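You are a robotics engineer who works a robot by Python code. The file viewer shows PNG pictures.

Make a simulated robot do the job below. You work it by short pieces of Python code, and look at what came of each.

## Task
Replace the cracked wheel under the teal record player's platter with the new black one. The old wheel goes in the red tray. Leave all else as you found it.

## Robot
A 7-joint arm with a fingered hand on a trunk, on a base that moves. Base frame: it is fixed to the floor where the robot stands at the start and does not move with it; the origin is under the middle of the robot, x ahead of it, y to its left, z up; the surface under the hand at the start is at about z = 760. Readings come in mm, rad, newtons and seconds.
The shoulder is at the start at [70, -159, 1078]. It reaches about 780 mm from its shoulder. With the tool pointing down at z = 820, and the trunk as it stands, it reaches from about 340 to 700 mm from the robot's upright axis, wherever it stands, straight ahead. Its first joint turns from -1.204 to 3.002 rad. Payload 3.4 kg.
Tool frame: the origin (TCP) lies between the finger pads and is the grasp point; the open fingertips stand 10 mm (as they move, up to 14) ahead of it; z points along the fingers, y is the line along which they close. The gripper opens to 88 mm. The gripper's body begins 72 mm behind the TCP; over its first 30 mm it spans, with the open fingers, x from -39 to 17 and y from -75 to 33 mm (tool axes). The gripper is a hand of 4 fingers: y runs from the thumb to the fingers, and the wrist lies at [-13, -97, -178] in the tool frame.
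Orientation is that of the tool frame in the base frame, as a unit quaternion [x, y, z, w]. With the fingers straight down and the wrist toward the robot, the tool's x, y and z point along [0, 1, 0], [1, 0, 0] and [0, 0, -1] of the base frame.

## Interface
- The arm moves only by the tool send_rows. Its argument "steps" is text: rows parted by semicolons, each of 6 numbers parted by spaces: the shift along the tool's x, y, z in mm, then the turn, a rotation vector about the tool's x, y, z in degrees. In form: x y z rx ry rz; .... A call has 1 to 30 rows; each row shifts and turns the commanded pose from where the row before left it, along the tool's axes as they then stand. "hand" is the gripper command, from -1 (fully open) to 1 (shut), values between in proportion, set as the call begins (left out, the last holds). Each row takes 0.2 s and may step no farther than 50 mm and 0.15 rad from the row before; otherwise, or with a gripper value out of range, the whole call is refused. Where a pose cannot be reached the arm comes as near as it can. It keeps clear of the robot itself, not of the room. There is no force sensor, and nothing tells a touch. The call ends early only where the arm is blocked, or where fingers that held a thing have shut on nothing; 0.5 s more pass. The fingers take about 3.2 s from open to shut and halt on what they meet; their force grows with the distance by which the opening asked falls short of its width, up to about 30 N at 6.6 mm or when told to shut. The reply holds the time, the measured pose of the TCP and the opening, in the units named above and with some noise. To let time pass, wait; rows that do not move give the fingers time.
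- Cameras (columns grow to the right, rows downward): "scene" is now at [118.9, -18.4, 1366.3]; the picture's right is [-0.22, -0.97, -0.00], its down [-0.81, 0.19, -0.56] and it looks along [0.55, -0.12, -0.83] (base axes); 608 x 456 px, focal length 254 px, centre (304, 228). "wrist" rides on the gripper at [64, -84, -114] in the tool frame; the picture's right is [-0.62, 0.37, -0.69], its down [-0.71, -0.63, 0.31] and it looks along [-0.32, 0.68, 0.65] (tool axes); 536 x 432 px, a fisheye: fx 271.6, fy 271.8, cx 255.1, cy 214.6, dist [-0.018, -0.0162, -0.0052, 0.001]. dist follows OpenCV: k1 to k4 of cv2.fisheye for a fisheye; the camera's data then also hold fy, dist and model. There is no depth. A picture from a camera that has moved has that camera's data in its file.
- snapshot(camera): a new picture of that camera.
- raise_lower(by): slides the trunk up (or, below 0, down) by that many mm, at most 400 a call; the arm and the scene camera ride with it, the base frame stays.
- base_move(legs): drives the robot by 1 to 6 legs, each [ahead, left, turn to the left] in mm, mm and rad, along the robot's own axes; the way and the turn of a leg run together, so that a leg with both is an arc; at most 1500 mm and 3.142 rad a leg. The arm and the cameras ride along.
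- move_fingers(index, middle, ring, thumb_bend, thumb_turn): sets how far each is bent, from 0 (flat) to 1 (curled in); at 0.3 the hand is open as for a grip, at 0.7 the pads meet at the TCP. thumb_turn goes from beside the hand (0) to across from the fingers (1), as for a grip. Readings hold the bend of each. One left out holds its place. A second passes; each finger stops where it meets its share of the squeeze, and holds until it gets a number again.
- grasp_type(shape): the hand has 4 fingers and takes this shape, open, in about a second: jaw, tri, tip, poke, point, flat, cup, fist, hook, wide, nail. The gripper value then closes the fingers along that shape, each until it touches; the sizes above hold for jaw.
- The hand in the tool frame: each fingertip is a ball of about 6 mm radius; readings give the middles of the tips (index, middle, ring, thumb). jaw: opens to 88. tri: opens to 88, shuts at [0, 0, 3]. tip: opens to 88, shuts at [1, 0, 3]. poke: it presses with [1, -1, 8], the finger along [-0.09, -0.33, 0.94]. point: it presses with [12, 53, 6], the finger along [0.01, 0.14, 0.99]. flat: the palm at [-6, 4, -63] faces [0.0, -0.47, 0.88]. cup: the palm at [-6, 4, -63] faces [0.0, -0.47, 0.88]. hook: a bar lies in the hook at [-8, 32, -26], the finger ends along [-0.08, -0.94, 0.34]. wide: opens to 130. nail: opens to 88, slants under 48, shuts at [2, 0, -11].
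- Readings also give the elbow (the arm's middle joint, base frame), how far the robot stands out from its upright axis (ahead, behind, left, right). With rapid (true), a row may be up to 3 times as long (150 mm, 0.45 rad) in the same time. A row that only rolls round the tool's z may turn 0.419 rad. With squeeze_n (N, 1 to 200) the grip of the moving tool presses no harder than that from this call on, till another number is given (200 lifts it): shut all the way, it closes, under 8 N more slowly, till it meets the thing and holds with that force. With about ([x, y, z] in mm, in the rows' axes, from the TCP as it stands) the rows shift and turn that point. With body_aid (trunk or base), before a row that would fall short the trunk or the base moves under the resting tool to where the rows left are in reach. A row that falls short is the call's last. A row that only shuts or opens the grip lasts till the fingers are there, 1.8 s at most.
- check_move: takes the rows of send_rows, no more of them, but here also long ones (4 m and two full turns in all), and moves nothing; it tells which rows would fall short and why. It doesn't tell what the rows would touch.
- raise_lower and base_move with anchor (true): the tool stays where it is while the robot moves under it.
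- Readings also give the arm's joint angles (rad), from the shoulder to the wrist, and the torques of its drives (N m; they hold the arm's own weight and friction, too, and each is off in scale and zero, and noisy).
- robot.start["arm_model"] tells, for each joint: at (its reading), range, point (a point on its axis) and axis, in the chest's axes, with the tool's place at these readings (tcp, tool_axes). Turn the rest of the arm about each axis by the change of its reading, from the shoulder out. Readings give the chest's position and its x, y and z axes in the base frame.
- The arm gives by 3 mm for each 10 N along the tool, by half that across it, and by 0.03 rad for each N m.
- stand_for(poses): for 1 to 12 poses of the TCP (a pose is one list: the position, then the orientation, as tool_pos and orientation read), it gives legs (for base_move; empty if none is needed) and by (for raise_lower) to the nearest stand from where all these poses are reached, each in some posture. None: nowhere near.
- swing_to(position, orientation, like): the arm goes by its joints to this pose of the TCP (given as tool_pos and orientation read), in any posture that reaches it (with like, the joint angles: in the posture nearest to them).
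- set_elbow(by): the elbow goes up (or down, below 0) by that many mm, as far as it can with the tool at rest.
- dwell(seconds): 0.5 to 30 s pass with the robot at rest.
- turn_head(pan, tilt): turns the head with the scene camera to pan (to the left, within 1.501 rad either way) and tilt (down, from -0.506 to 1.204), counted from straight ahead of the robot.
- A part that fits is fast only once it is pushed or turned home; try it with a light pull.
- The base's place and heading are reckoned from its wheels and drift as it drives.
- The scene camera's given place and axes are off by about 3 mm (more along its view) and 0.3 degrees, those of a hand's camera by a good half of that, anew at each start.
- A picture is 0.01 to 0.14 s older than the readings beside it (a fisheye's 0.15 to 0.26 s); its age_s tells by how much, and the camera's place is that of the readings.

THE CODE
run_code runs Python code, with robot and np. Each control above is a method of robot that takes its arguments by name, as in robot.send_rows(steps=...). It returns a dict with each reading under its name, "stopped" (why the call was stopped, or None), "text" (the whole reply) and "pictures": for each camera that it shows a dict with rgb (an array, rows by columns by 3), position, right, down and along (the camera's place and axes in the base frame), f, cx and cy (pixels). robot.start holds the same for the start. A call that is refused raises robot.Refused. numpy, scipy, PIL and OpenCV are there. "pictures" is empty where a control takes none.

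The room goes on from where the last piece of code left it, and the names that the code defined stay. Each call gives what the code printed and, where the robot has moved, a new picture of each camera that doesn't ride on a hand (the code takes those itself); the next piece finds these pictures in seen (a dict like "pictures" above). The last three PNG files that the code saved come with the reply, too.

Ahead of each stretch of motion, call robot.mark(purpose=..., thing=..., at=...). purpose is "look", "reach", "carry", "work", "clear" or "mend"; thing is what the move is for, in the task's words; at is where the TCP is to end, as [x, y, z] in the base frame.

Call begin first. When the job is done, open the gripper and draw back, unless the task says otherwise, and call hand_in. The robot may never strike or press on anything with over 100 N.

Request:
begin()

```text
The code runs in /workdir/runs/start0.
time_s: 0.0
tool_pos: [304.3, -409.4, 1000.1]
orientation: [0.707, 0.708, 0.0, 0.0]
width: 87.7
shape: jaw
bend: [0.3, 0.3, 0.3, 0.3, 0.97]
fingertips: [[4.8, 49.4, 2.1], [-9.4, 50.5, 3.0], [-24.0, 49.8, 0.5], [-0.2, -49.7, 1.2]]
joint angles: [2.515, 2.14, 1.386, 2.192, -1.662, -1.717, 0.059]
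joint torques: [1.49, -9.21, 4.62, 0.57, -0.04, 0.37, -0.01]
elbow: [0.3, -410.4, 974.3]
trunk travel left (down, up): [-700.0, 140.0]
robot x, y, heading: [-0.2, -1.2, 0.001]
stands out: [368.0, 225.0, 222.0, 484.0]
chest position: [-0.6, -2.6, 1076.6]
chest axes: [[1.0, 0.0, 0.0004], [0.0, 1.0, 0.0018], [-0.0004, -0.0018, 1.0]]
head pan, tilt: [-0.225, 0.976]
at 0 s; pictures: scene
```

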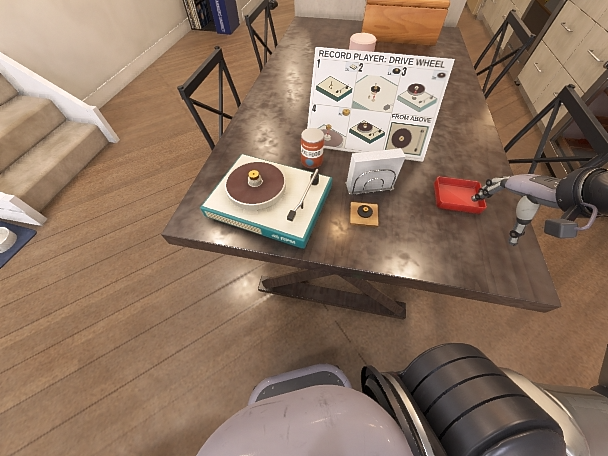

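```python
from PIL import Image
import cv2, json
print(robot.start.keys())
print(robot.start['arm_model'])
r=robot.snapshot(camera='scene')
p=r['pictures']['scene']
print({k:v for k,v in p.items() if k!='rgb'})
im=Image.fromarray(p['rgb'])
im.crop((295,35,465,175)).resize((1190,980),Image.LANCZOS).save('a.png')
im.crop((190,120,410,260)).resize((1320,840),Image.LANCZOS).save('b.png')
r=robot.snapshot(camera='wrist')
w=r['pictures']['wrist']
print({k:v for k,v in w.items() if k!='rgb'})
Image.fromarray(w['rgb']).resize((1072,864),Image.LANCZOS).save('c.png')
```

```text
dict_keys(['stopped', 'text', 'time_s', 'tool_pos', 'orientation', 'width', 'shape', 'bend', 'fingertips', 'joint angles', 'joint torques', 'elbow', 'trunk travel left (down, up)', 'robot x, y, heading', 'stands out', 'chest position', 'chest axes', 'head pan, tilt', 'pictures', 'arm_model'])
{'at': [2.5145, 2.13942, 1.38562, 2.19161, -1.6619, -1.71758, 0.05917], 'range': [[-1.15192, 2.96706], [-0.40143, 2.56563], [-2.56563, 2.56563], [0.03491, 2.51327], [-2.86234, 2.86234], [-2.00713, 2.00713], [-3.00197, 3.00197]], 'point': [[70.4, -90.2, 0.4], [70.4, -156.8, 0.5], [43.9, -227.6, -35.9], [0.1, -407.8, -104.9], [68.9, -430.5, -39.1], [208.2, -418.4, 102.2], [241.3, -418.5, 58.2]], 'axis': [[0.0, -1.0, 0.0018], [0.8095, -0.0011, -0.5871], [-0.3161, -0.8435, -0.4343], [-0.7045, -0.0979, 0.7029], [0.7007, 0.0609, 0.7108], [0.0478, -0.9981, 0.0384], [0.6016, -0.0019, -0.7988]], 'slides': [False, False, False, False, False, False, False], 'tcp': [305.0, -406.3, -75.7], 'tool_axes': [[-0.0006, 1.0, -0.0029], [1.0, 0.0006, -0.0003], [-0.0003, -0.0029, -1.0]]}
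{'position': array([ 118.9,  -18.4, 1366.3]), 'right': array([-0.2231, -0.9748, -0.0019]), 'down': array([-0.8072,  0.1858, -0.5603]), 'along': array([ 0.5465, -0.1235, -0.8283]), 'f': 253.6, 'cx': 304.0, 'cy': 228.0, 'age_s': 0.042}
{'position': array([ 222.2, -345.3, 1115.2]), 'right': array([ 0.3676, -0.6199,  0.6933]), 'down': array([-0.6292, -0.7147, -0.3055]), 'along': array([ 0.6849, -0.3239, -0.6528]), 'f': 271.6, 'cx': 255.1, 'cy': 214.6, 'fy': 271.8, 'dist': array([-0.018 , -0.0162, -0.0052,  0.001 ]), 'model': 'fisheye', 'age_s': 0.217}
at 0 s; pictures: a.png, b.png, c.png
```

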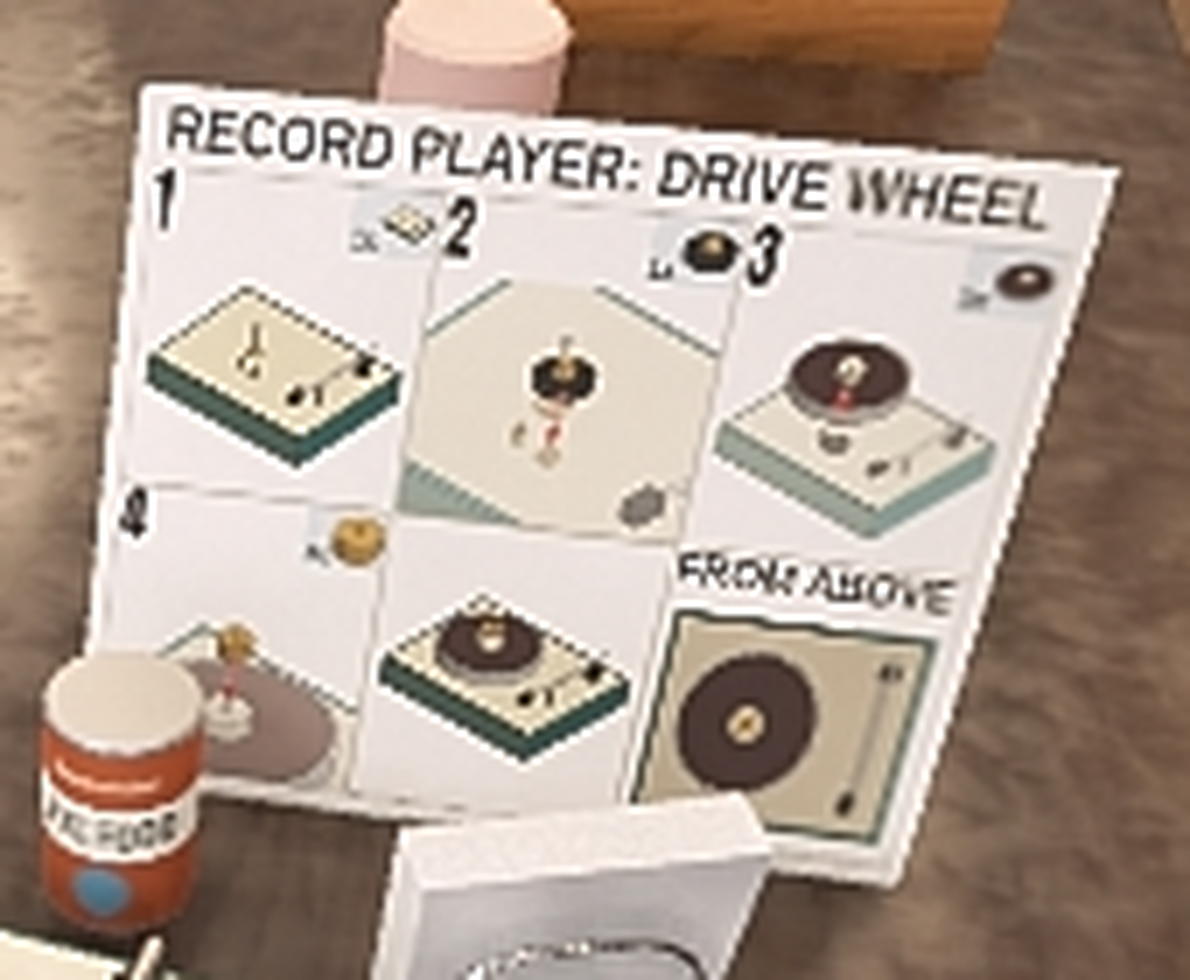

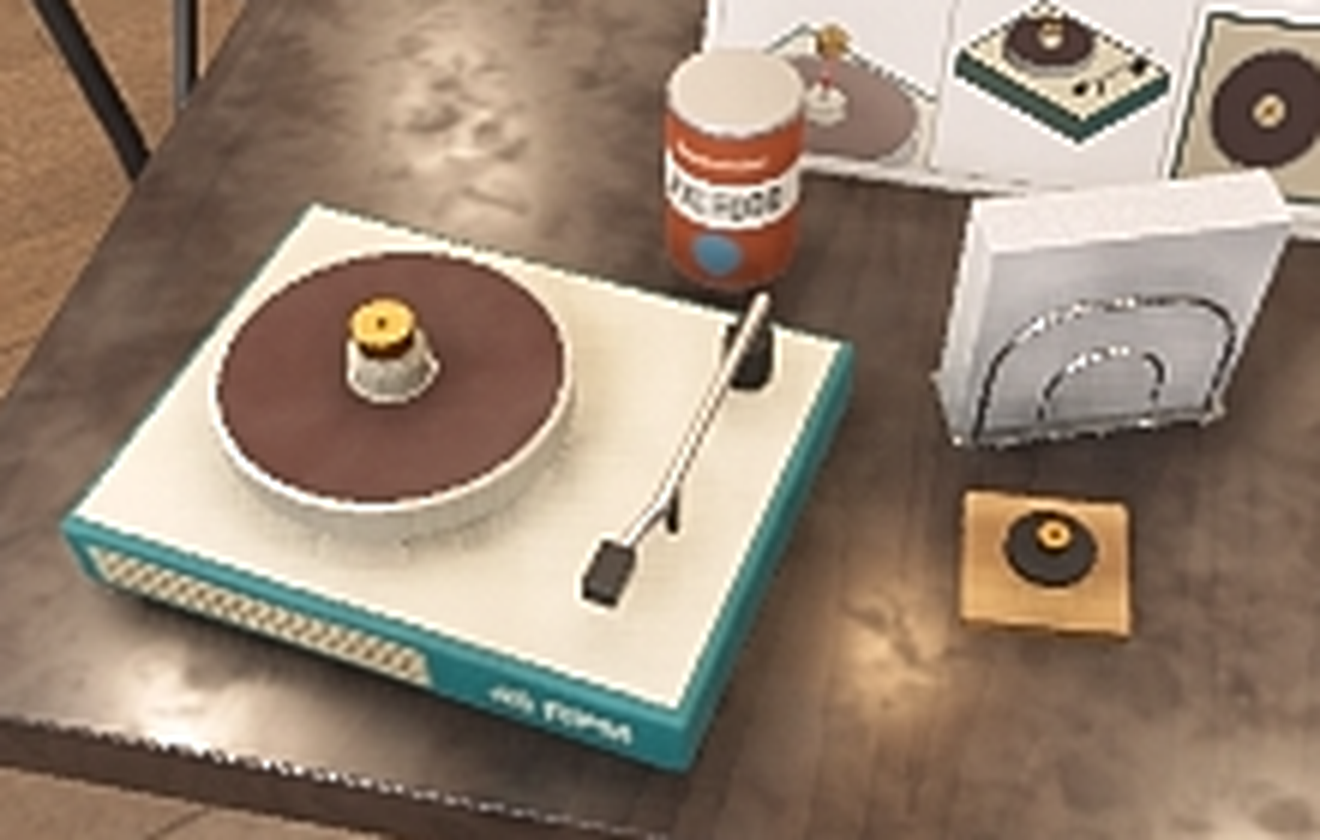

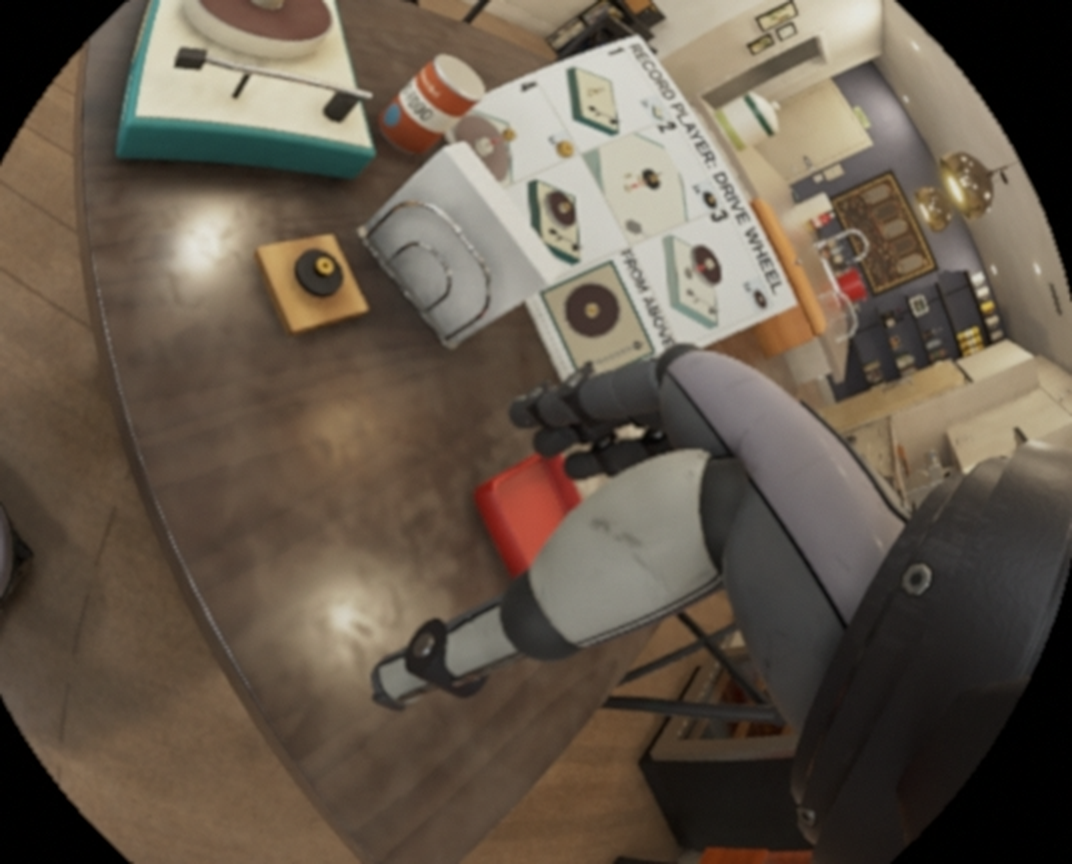

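```python
from scipy.spatial.transform import Rotation as Rot
from scipy.optimize import least_squares
from PIL import ImageDraw
np.set_printoptions(precision=2,suppress=True,linewidth=160)
def snap(cam,n=6):
    ps=[];rs=[]
    for i in range(n):
        r=robot.snapshot(camera=cam); ps.append(r['pictures'][cam]); rs.append(r)
    p=dict(ps[-1])
    p['rgb']=np.mean([q['rgb'].astype(float) for q in ps],0)
    for k in ['position','right','down','along']:
        p[k]=np.mean([q[k] for q in ps],0)
    p['all']=ps; p['rs']=rs
    return p
def ray(p,u,v):
    if p.get('model')=='fisheye':
        x=(u-p['cx'])/p['f']; y=(v-p['cy'])/p['fy']
        td=np.hypot(x,y); th=td; k=p['dist']
        for i in range(30):
            th=td/(1+k[0]*th**2+k[1]*th**4+k[2]*th**6+k[3]*th**8)
        s=np.sin(th)/max(td,1e-9)
        d=np.array([x*s,y*s,np.cos(th)])
    else:
        d=np.array([(u-p['cx'])/p['f'],(v-p['cy'])/p['f'],1.])
    D=d[0]*p['right']+d[1]*p['down']+d[2]*p['along']
    return D/np.linalg.norm(D)
def proj(p,X):
    X=np.atleast_2d(np.array(X,float))-p['position']
    x=X@p['right'];y=X@p['down'];z=X@p['along']
    if p.get('model')=='fisheye':
        r=np.hypot(x,y); th=np.arctan2(r,z);k=p['dist']
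        td=th*(1+k[0]*th**2+k[1]*th**4+k[2]*th**6+k[3]*th**8)
        return np.c_[p['cx']+p['f']*td*x/r,p['cy']+p['fy']*td*y/r]
    return np.c_[p['cx']+p['f']*x/z,p['cy']+p['f']*y/z]
def onz(p,u,v,z):
    d=ray(p,u,v); return p['position']+d*(z-p['position'][2])/d[2]
def tri(obs):
    A=np.zeros((3,3));b=np.zeros(3)
    for p,u,v in obs:
        d=ray(p,u,v);M=np.eye(3)-np.outer(d,d);A+=M;b+=M@p['position']
    X=np.linalg.solve(A,b)
    return X,[np.round(proj(p,X)[0]-[u,v],1) for p,u,v in obs]
def crop(p,box,s,fn,pts=None,grid=10,gamma=1.0,lines=None):
    a=np.clip(p['rgb'],0,255)/255.
    a=(a**gamma*255).astype(np.uint8)
    im=Image.fromarray(a).crop(box); im=im.resize((int(im.width*s),int(im.height*s)),Image.BICUBIC)
    d=ImageDraw.Draw(im)
    f=lambda u,v:((u-box[0]+0.5)*s,(v-box[1]+0.5)*s)
    if grid:
        for u in range(-(-box[0]//grid)*grid,box[2],grid):
            x=f(u,0)[0]; d.line([(x,0),(x,8)],fill=(0,255,0)); d.text((x+2,8),str(u),fill=(0,255,0))
        for v in range(-(-box[1]//grid)*grid,box[3],grid):
            y=f(0,v)[1]; d.line([(0,y),(8,y)],fill=(0,255,0)); d.text((10,y-5),str(v),fill=(0,255,0))
        for u in range(-(-box[0]//grid)*grid,box[2],grid):
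            for v in range(-(-box[1]//grid)*grid,box[3],grid):
                x,y=f(u,v); d.ellipse([x-1,y-1,x+1,y+1],fill=(0,255,0))
    if pts is not None:
        for u,v in pts:
            x,y=f(u,v); d.ellipse([x-1.2,y-1.2,x+1.2,y+1.2],fill=(255,0,255))
    if lines is not None:
        for L in lines:
            d.line([f(u,v) for u,v in L],fill=(0,128,255))
    im.save(fn)
S0=snap('scene',10); W0=snap('wrist',10)
print(S0['rs'][0].keys(), S0['rs'][0]['text'])
print([q['position'] for q in W0['all']])
crop(S0,(215,150,300,220),14,'a.png')
crop(S0,(340,190,390,235),20,'b.png')
crop(W0,(110,100,200,180),12,'c.png')
```

```text
dict_keys(['stopped', 'text', 'taken', 'pictures']) taken
[array([ 222.2, -345.3, 1115.2]), array([ 222.2, -345.3, 1115.2]), array([ 222.2, -345.3, 1115.2]), array([ 222.2, -345.3, 1115.2]), array([ 222.2, -345.3, 1115.2]), array([ 222.2, -345.3, 1115.2]), array([ 222.2, -345.3, 1115.2]), array([ 222.2, -345.3, 1115.2]), array([ 222.2, -345.3, 1115.2]), array([ 222.2, -345.3, 1115.2])]
at 0 s; pictures: a.png, b.png, c.png
```

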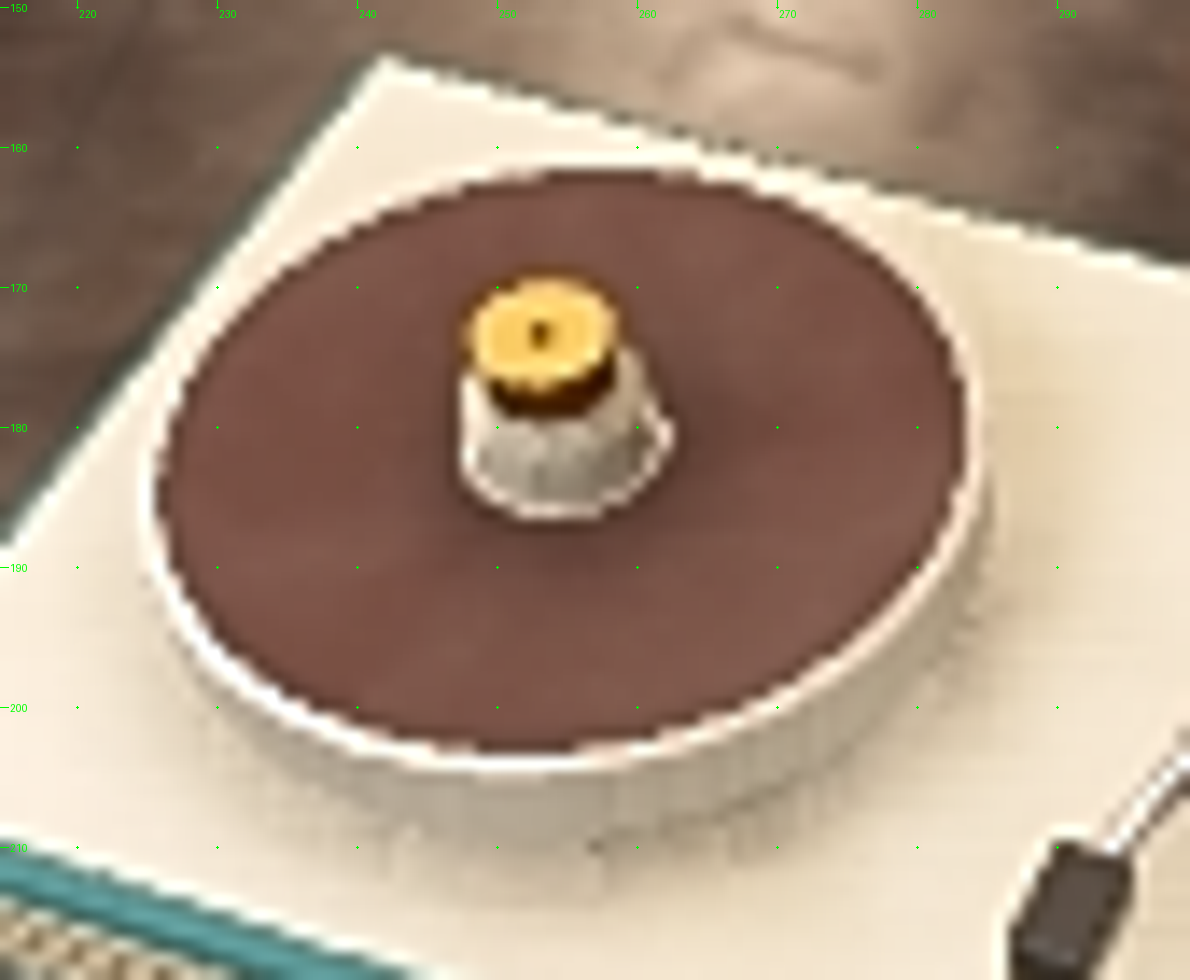

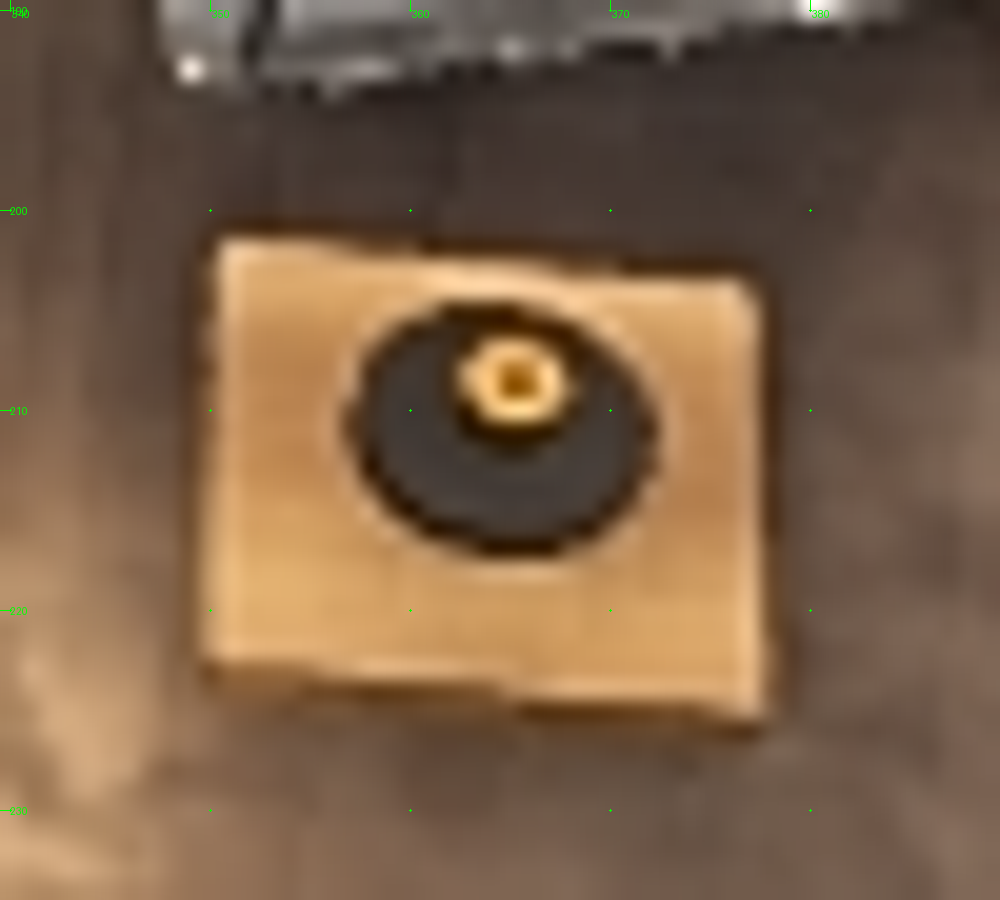

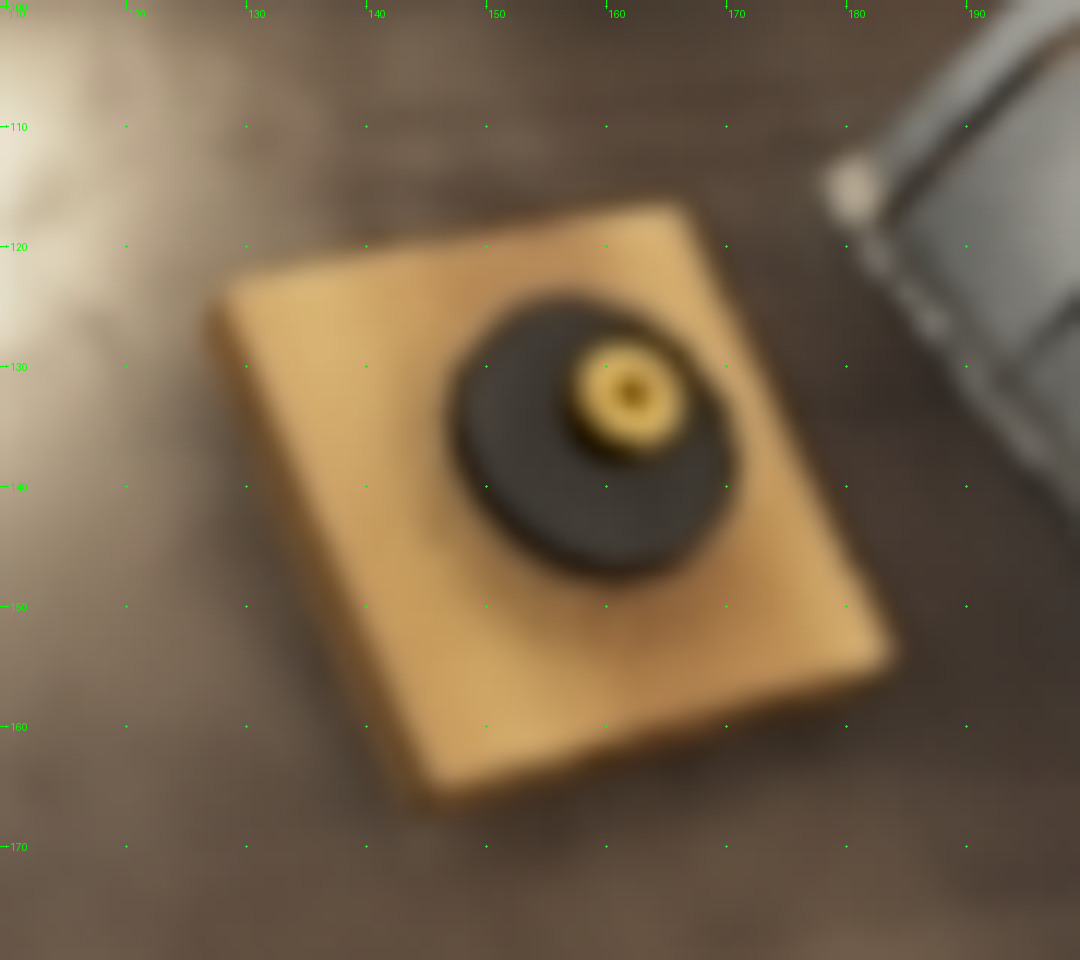

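```python
for off in [0,0.5]:
    print('off',off)
    for n,a,b in [('hub',(365.4,208.6),(162.1,132.2)),('blk FL',(350.3,201.3),(166,116.2)),('blk FR',(377.4,203.6),(184.5,154.7)),('blk NR',(377.8,225.3),(145.7,166)),('blk NL',(349.6,222.5),(128,123.2))]:
        print(n,tri([(S0,a[0]+off,a[1]+off),(W0,b[0]+off,b[1]+off)]))
crop(W0,(50,0,210,100),7,'a.png')
crop(S0,(195,145,345,255),8,'b.png')
crop(W0,(215,10,410,200),6,'c.png',grid=0)
```

```text
off 0
hub (array([ 521.43, -289.91,  794.94]), [array([-0. ,  0.1]), array([ 0.2, -0.1])])
blk FL (array([ 573.77, -265.61,  773.35]), [array([-0. ,  0.1]), array([ 0.1, -0. ])])
blk FR (array([ 545.87, -341.67,  774.19]), [array([-0. ,  0.2]), array([ 0.3, -0.1])])
blk NR (array([ 472.25, -313.87,  771.11]), [array([0. , 0.4]), array([ 0.6, -0.4])])
blk NL (array([ 500.02, -238.82,  771.41]), [array([0. , 0.2]), array([ 0.3, -0.1])])
off 0.5
hub (array([ 520.17, -290.99,  795.21]), [array([ 0. , -0.2]), array([-0.3,  0.2])])
blk FL (array([ 572.46, -266.86,  773.56]), [array([ 0. , -0.2]), array([-0.3,  0.2])])
blk FR (array([ 544.34, -342.66,  774.72]), [array([ 0. , -0.1]), array([-0.2,  0.1])])
blk NR (array([ 471.18, -314.89,  771.28]), [array([0. , 0.1]), array([ 0.1, -0.1])])
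blk NL (array([ 499.06, -240.02,  771.37]), [array([ 0. , -0.1]), array([-0.2,  0.1])])
at 0 s; pictures: a.png, b.png, c.png
```

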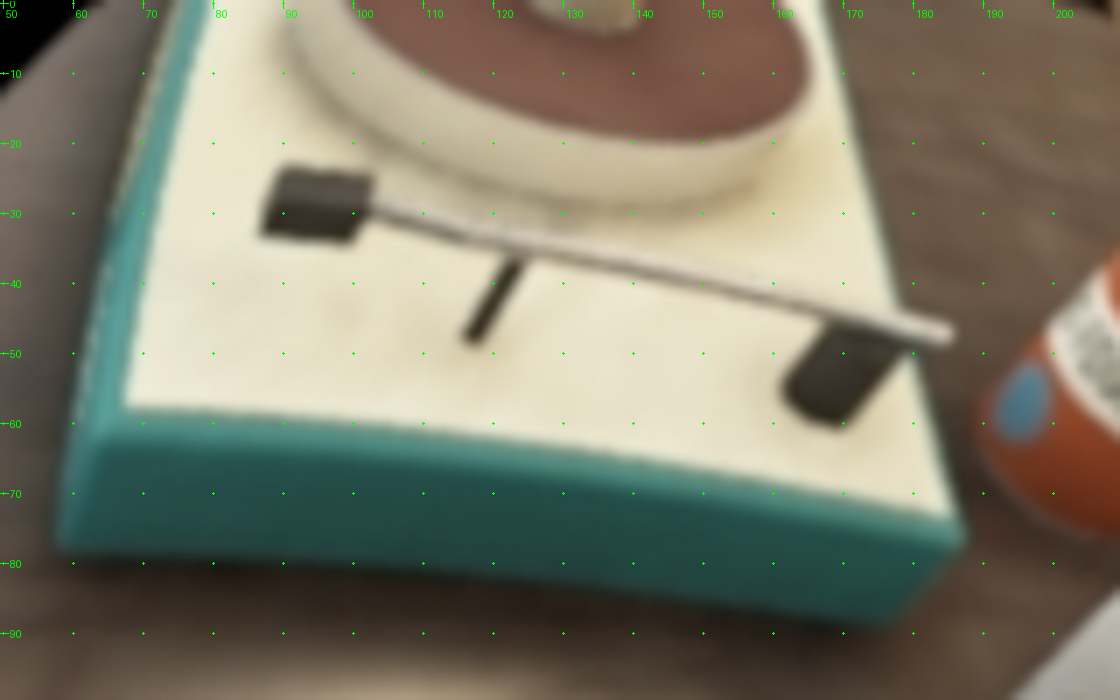

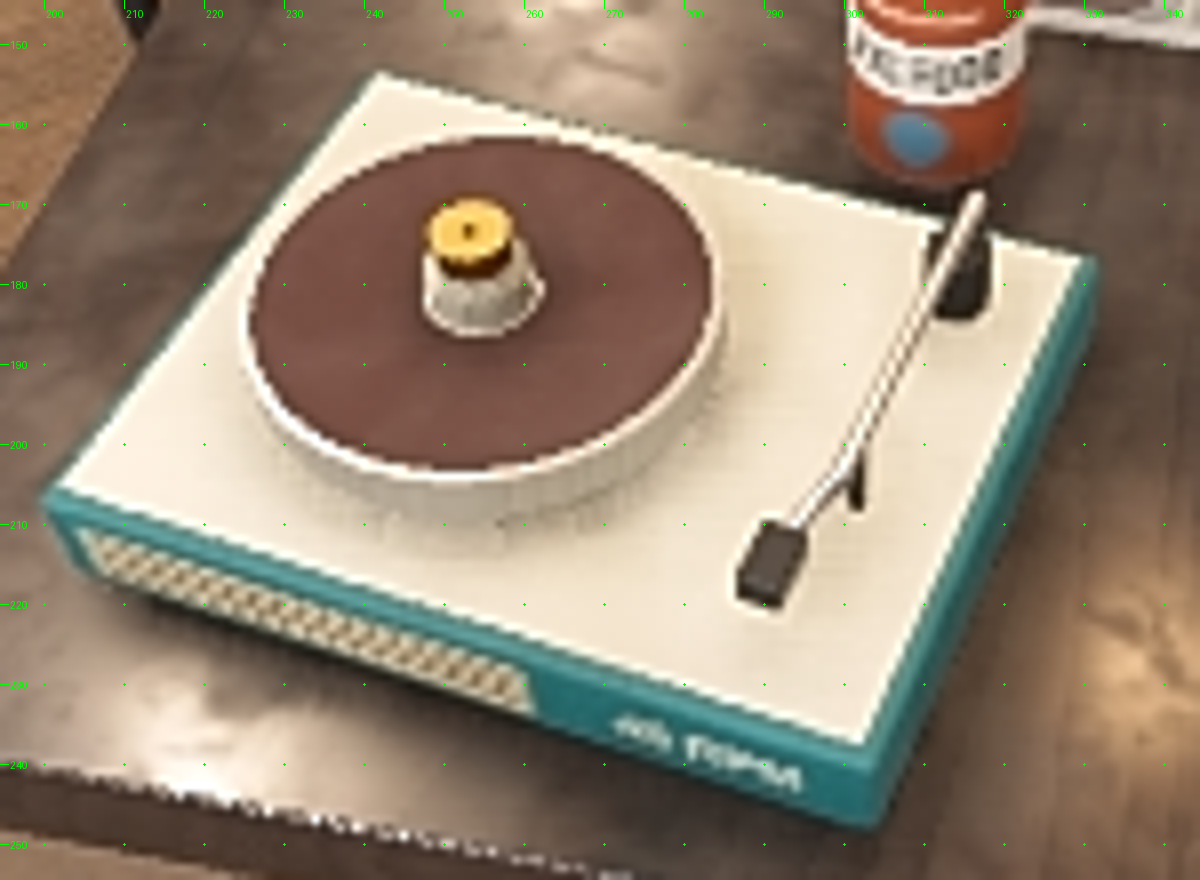

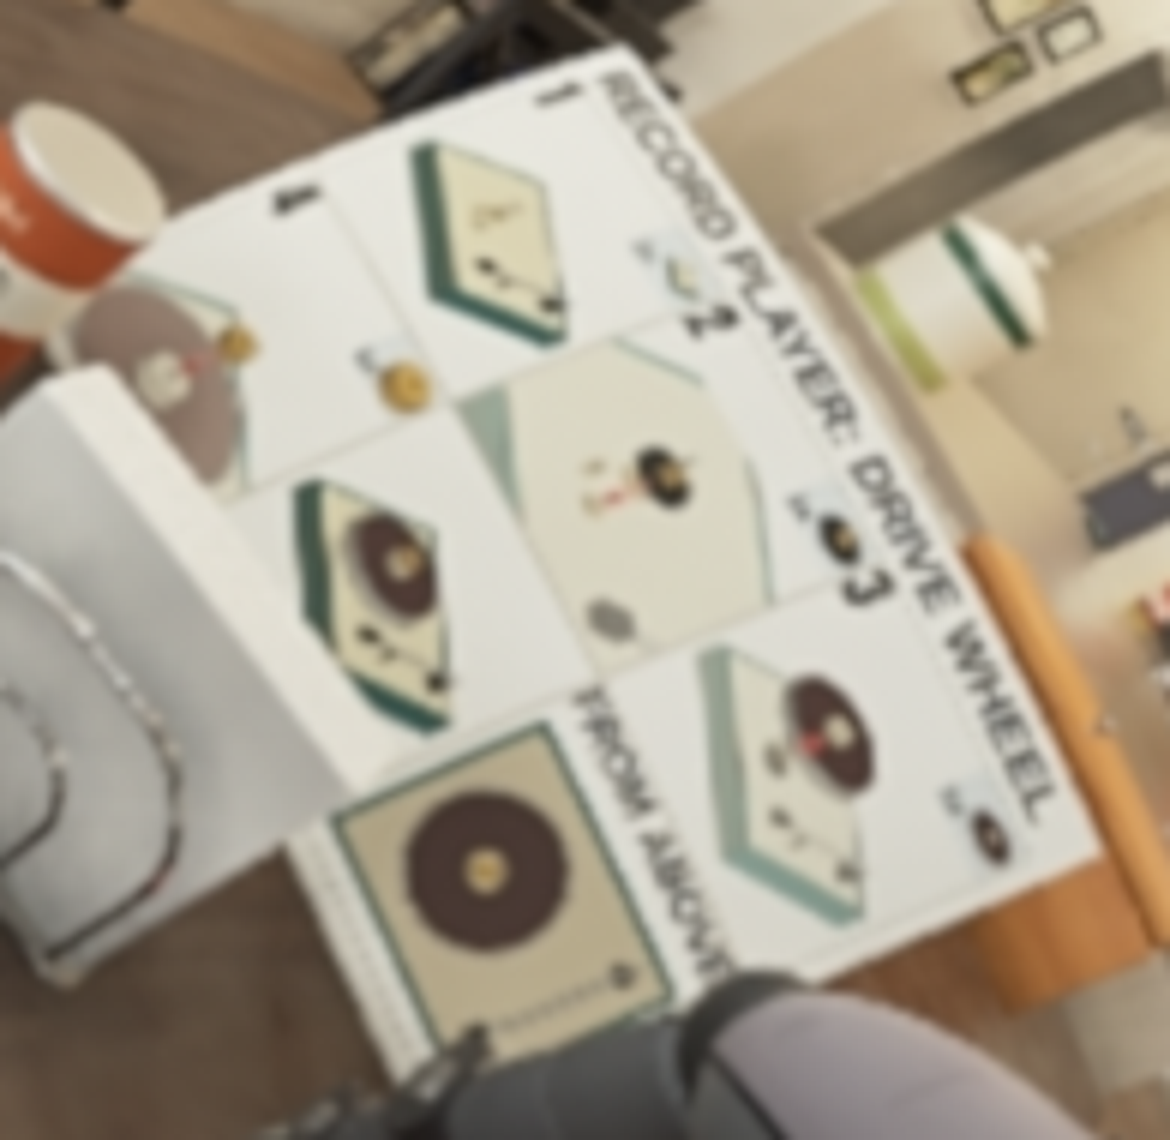

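```python
from scipy.ndimage import map_coordinates, gaussian_filter
S0['cx']=303.5;S0['cy']=227.5
_snap=snap
def snap(cam,n=6):
    p=_snap(cam,n)
    if cam=='scene': p['cx']-=0.5;p['cy']-=0.5
    return p
for n,a,b in [('deck NR',(302.3,237.6),(67,57.8)),('deck FR',(329.7,177),(185.5,73.5)),('bot NR',(303.8,248.2),(57.5,78.2)),('arm end',(316.7,168.5),(185.6,47.3)),('rest',(301.6,207.7),(117,48.2))]:
    print(n,tri([(S0,*a),(W0,*b)]))
def circ(c,r,n=72,a0=0,a1=360):
    a=np.radians(np.linspace(a0,a1,n,endpoint=False)); return np.c_[c[0]+r*np.cos(a),c[1]+r*np.sin(a),np.full(n,c[2])]
def edges(p,c,r,chan,sign,w=3,n=72,a0=0,a1=360):
    # subpixel edges along image normal of a projected circle; sign=+1: brighter outside
    a=np.radians(np.linspace(a0,a1,n,endpoint=False))
    P=lambda a:proj(p,np.c_[c[0]+r*np.cos(a),c[1]+r*np.sin(a),np.full(len(a),c[2])])
    uv=P(a); t=P(a+0.01)-uv; nn=np.c_[t[:,1],-t[:,0]]; nn/=np.linalg.norm(nn,axis=1)[:,None]
    cc=proj(p,c)[0]; nn*=np.sign(((uv-cc)*nn).sum(1))[:,None]
    I=p['rgb']@np.array(chan,float); s=np.arange(-w,w+.01,0.1); out=[]
    for q,m in zip(uv,nn):
        L=q+s[:,None]*m
        if L.min()<1 or L[:,0].max()>I.shape[1]-2 or L[:,1].max()>I.shape[0]-2: continue
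        v=map_coordinates(I,[L[:,1],L[:,0]],order=1); g=sign*np.gradient(gaussian_filter(v,5,mode='nearest'))*10
        i=g.argmax()
        if 3<i<len(s)-4: out.append([*L[i],g[i]])
    return np.array(out)
def cres(p,E,c,r):
    C=proj(p,circ(c,r,720)); cc=proj(p,c)[0]
    d=np.linalg.norm(E[:,None,:2]-C[None],axis=2); i=d.argmin(1)
    t=C[(i+1)%720]-C[i-1]; nn=np.c_[t[:,1],-t[:,0]]; nn/=np.linalg.norm(nn,axis=1)[:,None]
    return ((E[:,:2]-C[i])*nn).sum(1)
c=onz(S0,255,181,835); r=78
for it in range(3):
    E=[(p,edges(p,c,r,[0,1,0],1,w=5 if it==0 else 2.5)) for p in (S0,W0)]
    o=least_squares(lambda x:np.concatenate([cres(p,e,x[:3],x[3]) for p,e in E]),[*c,r],loss='soft_l1',f_scale=0.3)
    c=o.x[:3];r=o.x[3];print(o.x,np.std(o.fun))
mat0=o.x.copy()
d=ray(S0,253,173.3); t=np.dot(c[:2]-S0['position'][:2],d[:2])/np.dot(d[:2],d[:2]); print('cap top',S0['position']+t*d)
for n,uv in dict(tNL=(163,235),tNR=(561,306),tL=(230,125),tR=(510,165),trNL=(438,207),trNR=(484,213),trFL=(435,181),napL=(349,193),napR=(393,189),can=(311,163)).items(): print(n,onz(S0,*uv,760))
crop(S0,(215,150,300,220),12,'a.png',pts=proj(S0,circ(c,r)))
# top-down view of table
xs=np.arange(950,150,-1.);ys=np.arange(400,-800,-1.)
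X,Y=np.meshgrid(xs,ys,indexing='ij');uv=proj(S0,np.c_[X.ravel(),Y.ravel(),np.full(X.size,760)])
td=cv2.remap(S0['rgb'].astype(np.uint8),uv[:,0].reshape(X.shape).astype('f4'),uv[:,1].reshape(X.shape).astype('f4'),cv2.INTER_CUBIC)
im=Image.fromarray(td);d=ImageDraw.Draw(im)
for x in range(200,950,100):
    for y in range(-700,400,100):
        d.ellipse([400-y-2,950-x-2,400-y+2,950-x+2],fill=(0,255,0)); d.text((400-y+3,950-x),f'{x},{y}',fill=(0,255,0))
im.save('b.png')
```

```text
deck NR (array([454.4 , -90.98, 812.3 ]), [array([0. , 0.1]), array([ 0.1, -0. ])])
deck FR (array([ 646.52, -219.86,  813.71]), [array([ 0. , -0.1]), array([-0.1,  0.1])])
bot NR (array([445.63, -92.89, 771.34]), [array([0. , 0.1]), array([ 0.1, -0.1])])
arm end (array([ 656.39, -180.14,  847.15]), [array([ 0., -0.]), array([0., 0.])])
rest (array([ 551.31, -110.9 ,  811.84]), [array([ 0. , -0.1]), array([-0.2,  0.1])])
[656.27   3.11 837.41  82.53] 0.1521254221914203
[656.34   3.13 837.43  82.58] 0.16356323100577502
[656.31   3.1  837.44  82.57] 0.16343650296902146
cap top [656.3    3.35 867.8 ]
tNL [583.23 284.86 760.  ]
tNR [ 161.25 -656.18  760.  ]
tL [1064.13   66.23  760.  ]
tR [ 613.02 -862.47  760.  ]
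trNL [ 500.48 -525.33  760.  ]
trNR [ 448.7  -647.75  760.  ]
trFL [ 601.92 -571.7   760.  ]
napL [ 615.5  -279.22  760.  ]
napR [ 600.01 -422.43  760.  ]
can [ 777.67 -194.84  760.  ]
at 0 s; pictures: a.png, b.png
```

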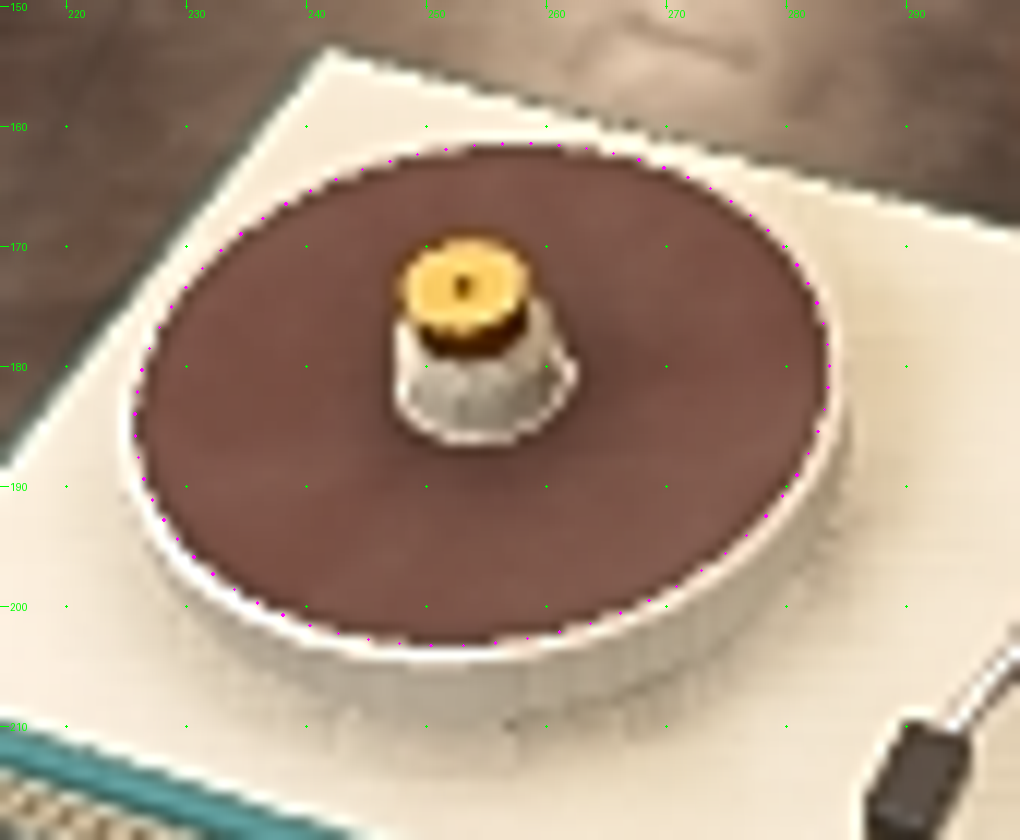

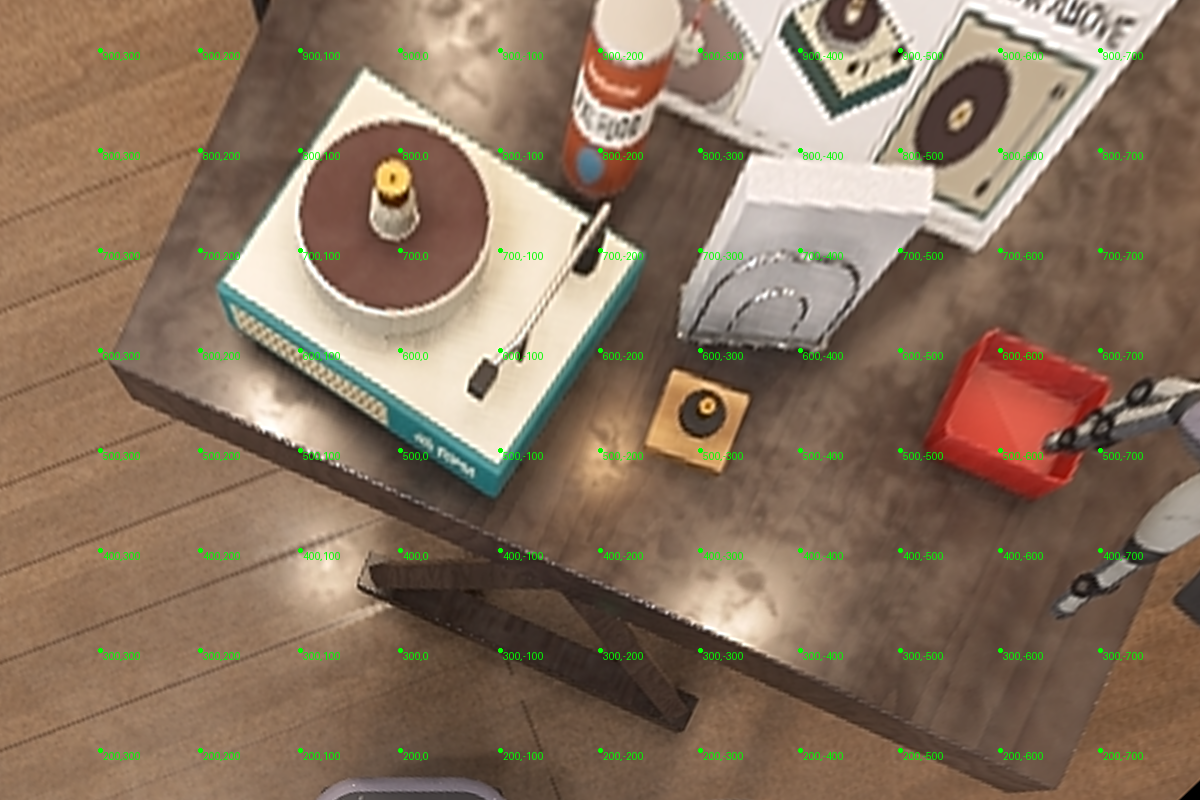

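```python
from scipy.spatial.transform import Slerp
R0=np.array([[0,1,0],[1,0,0],[0,0,-1.]]).T
def Rh(deg): return Rot.from_euler('z',deg,degrees=True).as_matrix()@R0
st={'p':np.array(robot.start['tool_pos'],float),'R':Rot.from_quat(robot.start['orientation']).as_matrix(),'r':robot.start}
def rows_from(poses,p=None,R=None):
    p=st['p'] if p is None else p; R=st['R'] if R is None else R; out=[]
    for q,Q in poses:
        d=R.T@(np.array(q)-p); w=Rot.from_matrix(R.T@Q).as_rotvec(degrees=True)
        out.append(' '.join('%.3f'%v for v in [*d,*w])); p=np.array(q,float);R=Q
    return '; '.join(out)
def path(wps,R1=None,step=40,blend=35,ease=True,rs=(0,1)):
    # polyline with rounded corners, eased speed; the turn is spread over fraction rs of the way
    P=[st['p']]+[np.array(w,float) for w in wps]; pts=[P[0]]
    for i in range(1,len(P)-1):
        a,b,c=P[i-1],P[i],P[i+1]; la=np.linalg.norm(b-a);lc=np.linalg.norm(c-b)
        k=min(blend,la*.5,lc*.5); A=b+(a-b)/la*k;C=b+(c-b)/lc*k
        for t in np.linspace(0,1,12): pts.append((1-t)**2*A+2*t*(1-t)*b+t*t*C)
    pts.append(P[-1]); pts=np.array(pts); s=np.r_[0,np.cumsum(np.linalg.norm(np.diff(pts,axis=0),axis=1))]
    R1=st['R'] if R1 is None else R1
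    ang=Rot.from_matrix(st['R'].T@R1).magnitude(); sl=Slerp([0,1],Rot.from_matrix([st['R'],R1]))
    for n in range(1,31):
        w=np.ones(n)
        if ease and n>=4: w[0]=w[-1]=.35; w[1]=w[-2]=.7
        f=np.cumsum(w)/w.sum(); g=np.clip((f-rs[0])/(rs[1]-rs[0]),0,1)
        if (w/w.sum()).max()*s[-1]<=step and np.diff(np.r_[0,g]).max()*ang<=0.14: break
    return [(np.array([np.interp(a*s[-1],s,pts[:,k]) for k in range(3)]),sl(b).as_matrix()) for a,b in zip(f,g)]
log=[]
def show(r):
    Rm=Rot.from_quat(r['orientation']).as_matrix()
    print('t',r['time_s'],'stopped',r['stopped'],'| pos',r['tool_pos'],'cmd',st['p'],'| rot err',Rot.from_matrix(Rm@st['R'].T).as_rotvec(degrees=True),'| w',r['width'])
    print('  tips',r['fingertips'],'bend',r['bend']); print('  q',r['joint angles'],'tau',r['joint torques'],'chest',r['chest position'])
def go(poses,**k):
    r=robot.send_rows(steps=rows_from(poses),**k)
    st['p'],st['R']=np.array(poses[-1][0],float),poses[-1][1]; st['r']=r; log.append((st['p'].copy(),st['R'].copy(),{a:b for a,b in r.items() if a!='pictures'})); show(r)
    if r['stopped']: print(r['text'])
    return r
def hold(n=1,**k): return go([(st['p'],st['R'])]*n,**k)
def quat(R): return list(Rot.from_matrix(R).as_quat())
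for pos,h in [((656,3,940),0),((656,3,845),0),((600,-10,825),0),((420,-450,790),0),((521,-290,790),0),((470,-190,768),0),((520,-600,785),-40)]:
    print(pos,h,robot.check_move(steps=rows_from([(pos,Rh(h))]))['text'])
# new wheel geometry
c=np.array([521,-290,783.]);r=22
for it in range(3):
    E=[(p,edges(p,c,r,[1,0,0],1,w=2)) for p in (S0,W0)]
    o=least_squares(lambda x:np.concatenate([cres(p,e,x[:3],x[3]) for p,e in E]),[*c,r],loss='soft_l1',f_scale=0.3)
    c=o.x[:3];r=o.x[3]
print(o.x,np.std(o.fun))
c=np.array([521,-290,795.]);r=8
for it in range(3):
    E=[(p,edges(p,c,r,[1,0,0],-1,w=1.5)) for p in (S0,W0)]
    o=least_squares(lambda x:np.concatenate([cres(p,e,x[:3],x[3]) for p,e in E]),[*c,r],loss='soft_l1',f_scale=0.3)
    c=o.x[:3];r=o.x[3]
print(o.x,np.std(o.fun))
```

```text
(656, 3, 940) 0 every row is in reach
fingertips at the last pose, as now bent (base frame): [[706.0, 8.0, 939.0], [707.0, -6.0, 938.0], [707.0, -20.0, 941.0], [607.0, 3.0, 940.0]]
(656, 3, 845) 0 every row is in reach
fingertips at the last pose, as now bent (base frame): [[706.0, 8.0, 844.0], [707.0, -6.0, 843.0], [707.0, -20.0, 846.0], [607.0, 3.0, 845.0]]
(600, -10, 825) 0 every row is in reach
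fingertips at the last pose, as now bent (base frame): [[650.0, -5.0, 824.0], [651.0, -19.0, 823.0], [651.0, -33.0, 826.0], [551.0, -10.0, 825.0]]
(420, -450, 790) 0 every row is in reach
fingertips at the last pose, as now bent (base frame): [[469.0, -445.0, 789.0], [470.0, -459.0, 788.0], [470.0, -473.0, 791.0], [370.0, -450.0, 790.0]]
(521, -290, 790) 0 every row is in reach
fingertips at the last pose, as now bent (base frame): [[570.0, -285.0, 789.0], [571.0, -299.0, 788.0], [571.0, -313.0, 791.0], [471.0, -290.0, 790.0]]
(470, -190, 768) 0 every row is in reach
fingertips at the last pose, as now bent (base frame): [[520.0, -185.0, 767.0], [520.0, -199.0, 766.0], [520.0, -213.0, 769.0], [421.0, -190.0, 768.0]]
(520, -600, 785) -40 every row is in reach
fingertips at the last pose, as now bent (base frame): [[561.0, -627.0, 784.0], [553.0, -639.0, 783.0], [544.0, -649.0, 786.0], [482.0, -568.0, 785.0]]
[ 519.64 -290.28  785.05   22.89] 0.3745960765918001
[ 519.8  -290.2   795.82    7.49] 0.13709751572228476
at 0 s; pictures: scene
```

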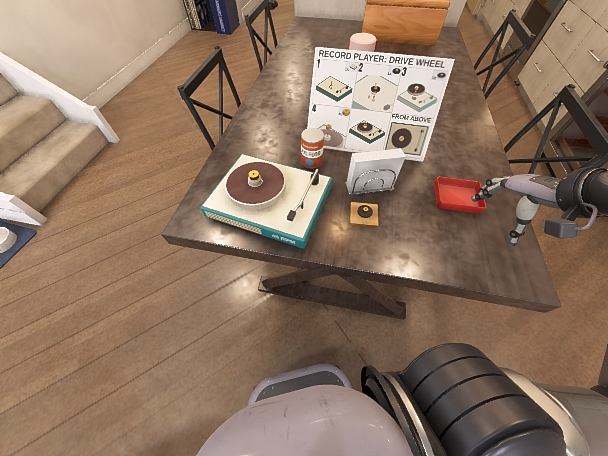

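```python
def hv(w): return float(np.clip(1-2*w/88.,-1,1))
robot.mark(purpose='reach',thing='brass cap on the platter',at=[656,5,915])
r=robot.grasp_type(shape='tri'); show(r)
r=go(path([(640,-14,955),(656,5,915)],Rh(0),step=45),hand=hv(56))
W1=snap('wrist'); S1=snap('scene')
print(W1['position'],W1['right'],W1['down'],W1['along'],S1['position'])
crop(W1,(0,0,536,432),2.2,'a.png',grid=0)
u,v=proj(W1,[656.3,3.2,860])[0].astype(int)
crop(W1,(u-50,v-50,u+50,v+50),10,'b.png',pts=np.r_[proj(W1,circ([656.3,3.2,867.8],14.5)),proj(W1,circ([656.3,3.2,837.4],20))])
```

```text
t 0.9 stopped None | pos [304.2, -409.5, 1000.5] cmd [ 304.3 -409.4 1000.1] | rot err [ 0.16 -0.16  0.  ] | w 86.4
  tips [[6.8, 48.6, 1.2], [-6.6, 50.7, 3.7], [-21.7, -6.0, -41.6], [-0.2, -49.7, 1.2]] bend [0.31, 0.3, 0.92, 0.3, 0.97]
  q [2.515, 2.14, 1.388, 2.19, -1.66, -1.719, 0.059] tau [1.45, -9.59, 4.51, 0.58, -0.07, 0.39, -0.02] chest [-0.6, -2.6, 1076.6]
t 5.1 stopped None | pos [656.7, 6.7, 915.4] cmd [656.   5. 915.] | rot err [0.16 0.   0.08] | w 56.1
  tips [[6.8, 33.5, 3.1], [-7.0, 33.5, 2.9], [-21.8, -6.4, -47.1], [0.2, -35.6, 3.7]] bend [0.45, 0.44, 0.95, 0.45, 0.99]
  q [1.88, 0.216, 1.087, 1.141, -1.677, -0.937, 1.042] tau [14.78, -0.69, 5.13, -2.16, -0.29, 0.13, 0.04] chest [1.2, -0.5, 1077.0]
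[ 574.7   69.4 1031.5] [ 0.37 -0.62  0.69] [-0.63 -0.71 -0.31] [ 0.68 -0.32 -0.66] [ 120.8  -16.8 1365.3]
at 5 s; pictures: scene, a.png, b.png
```

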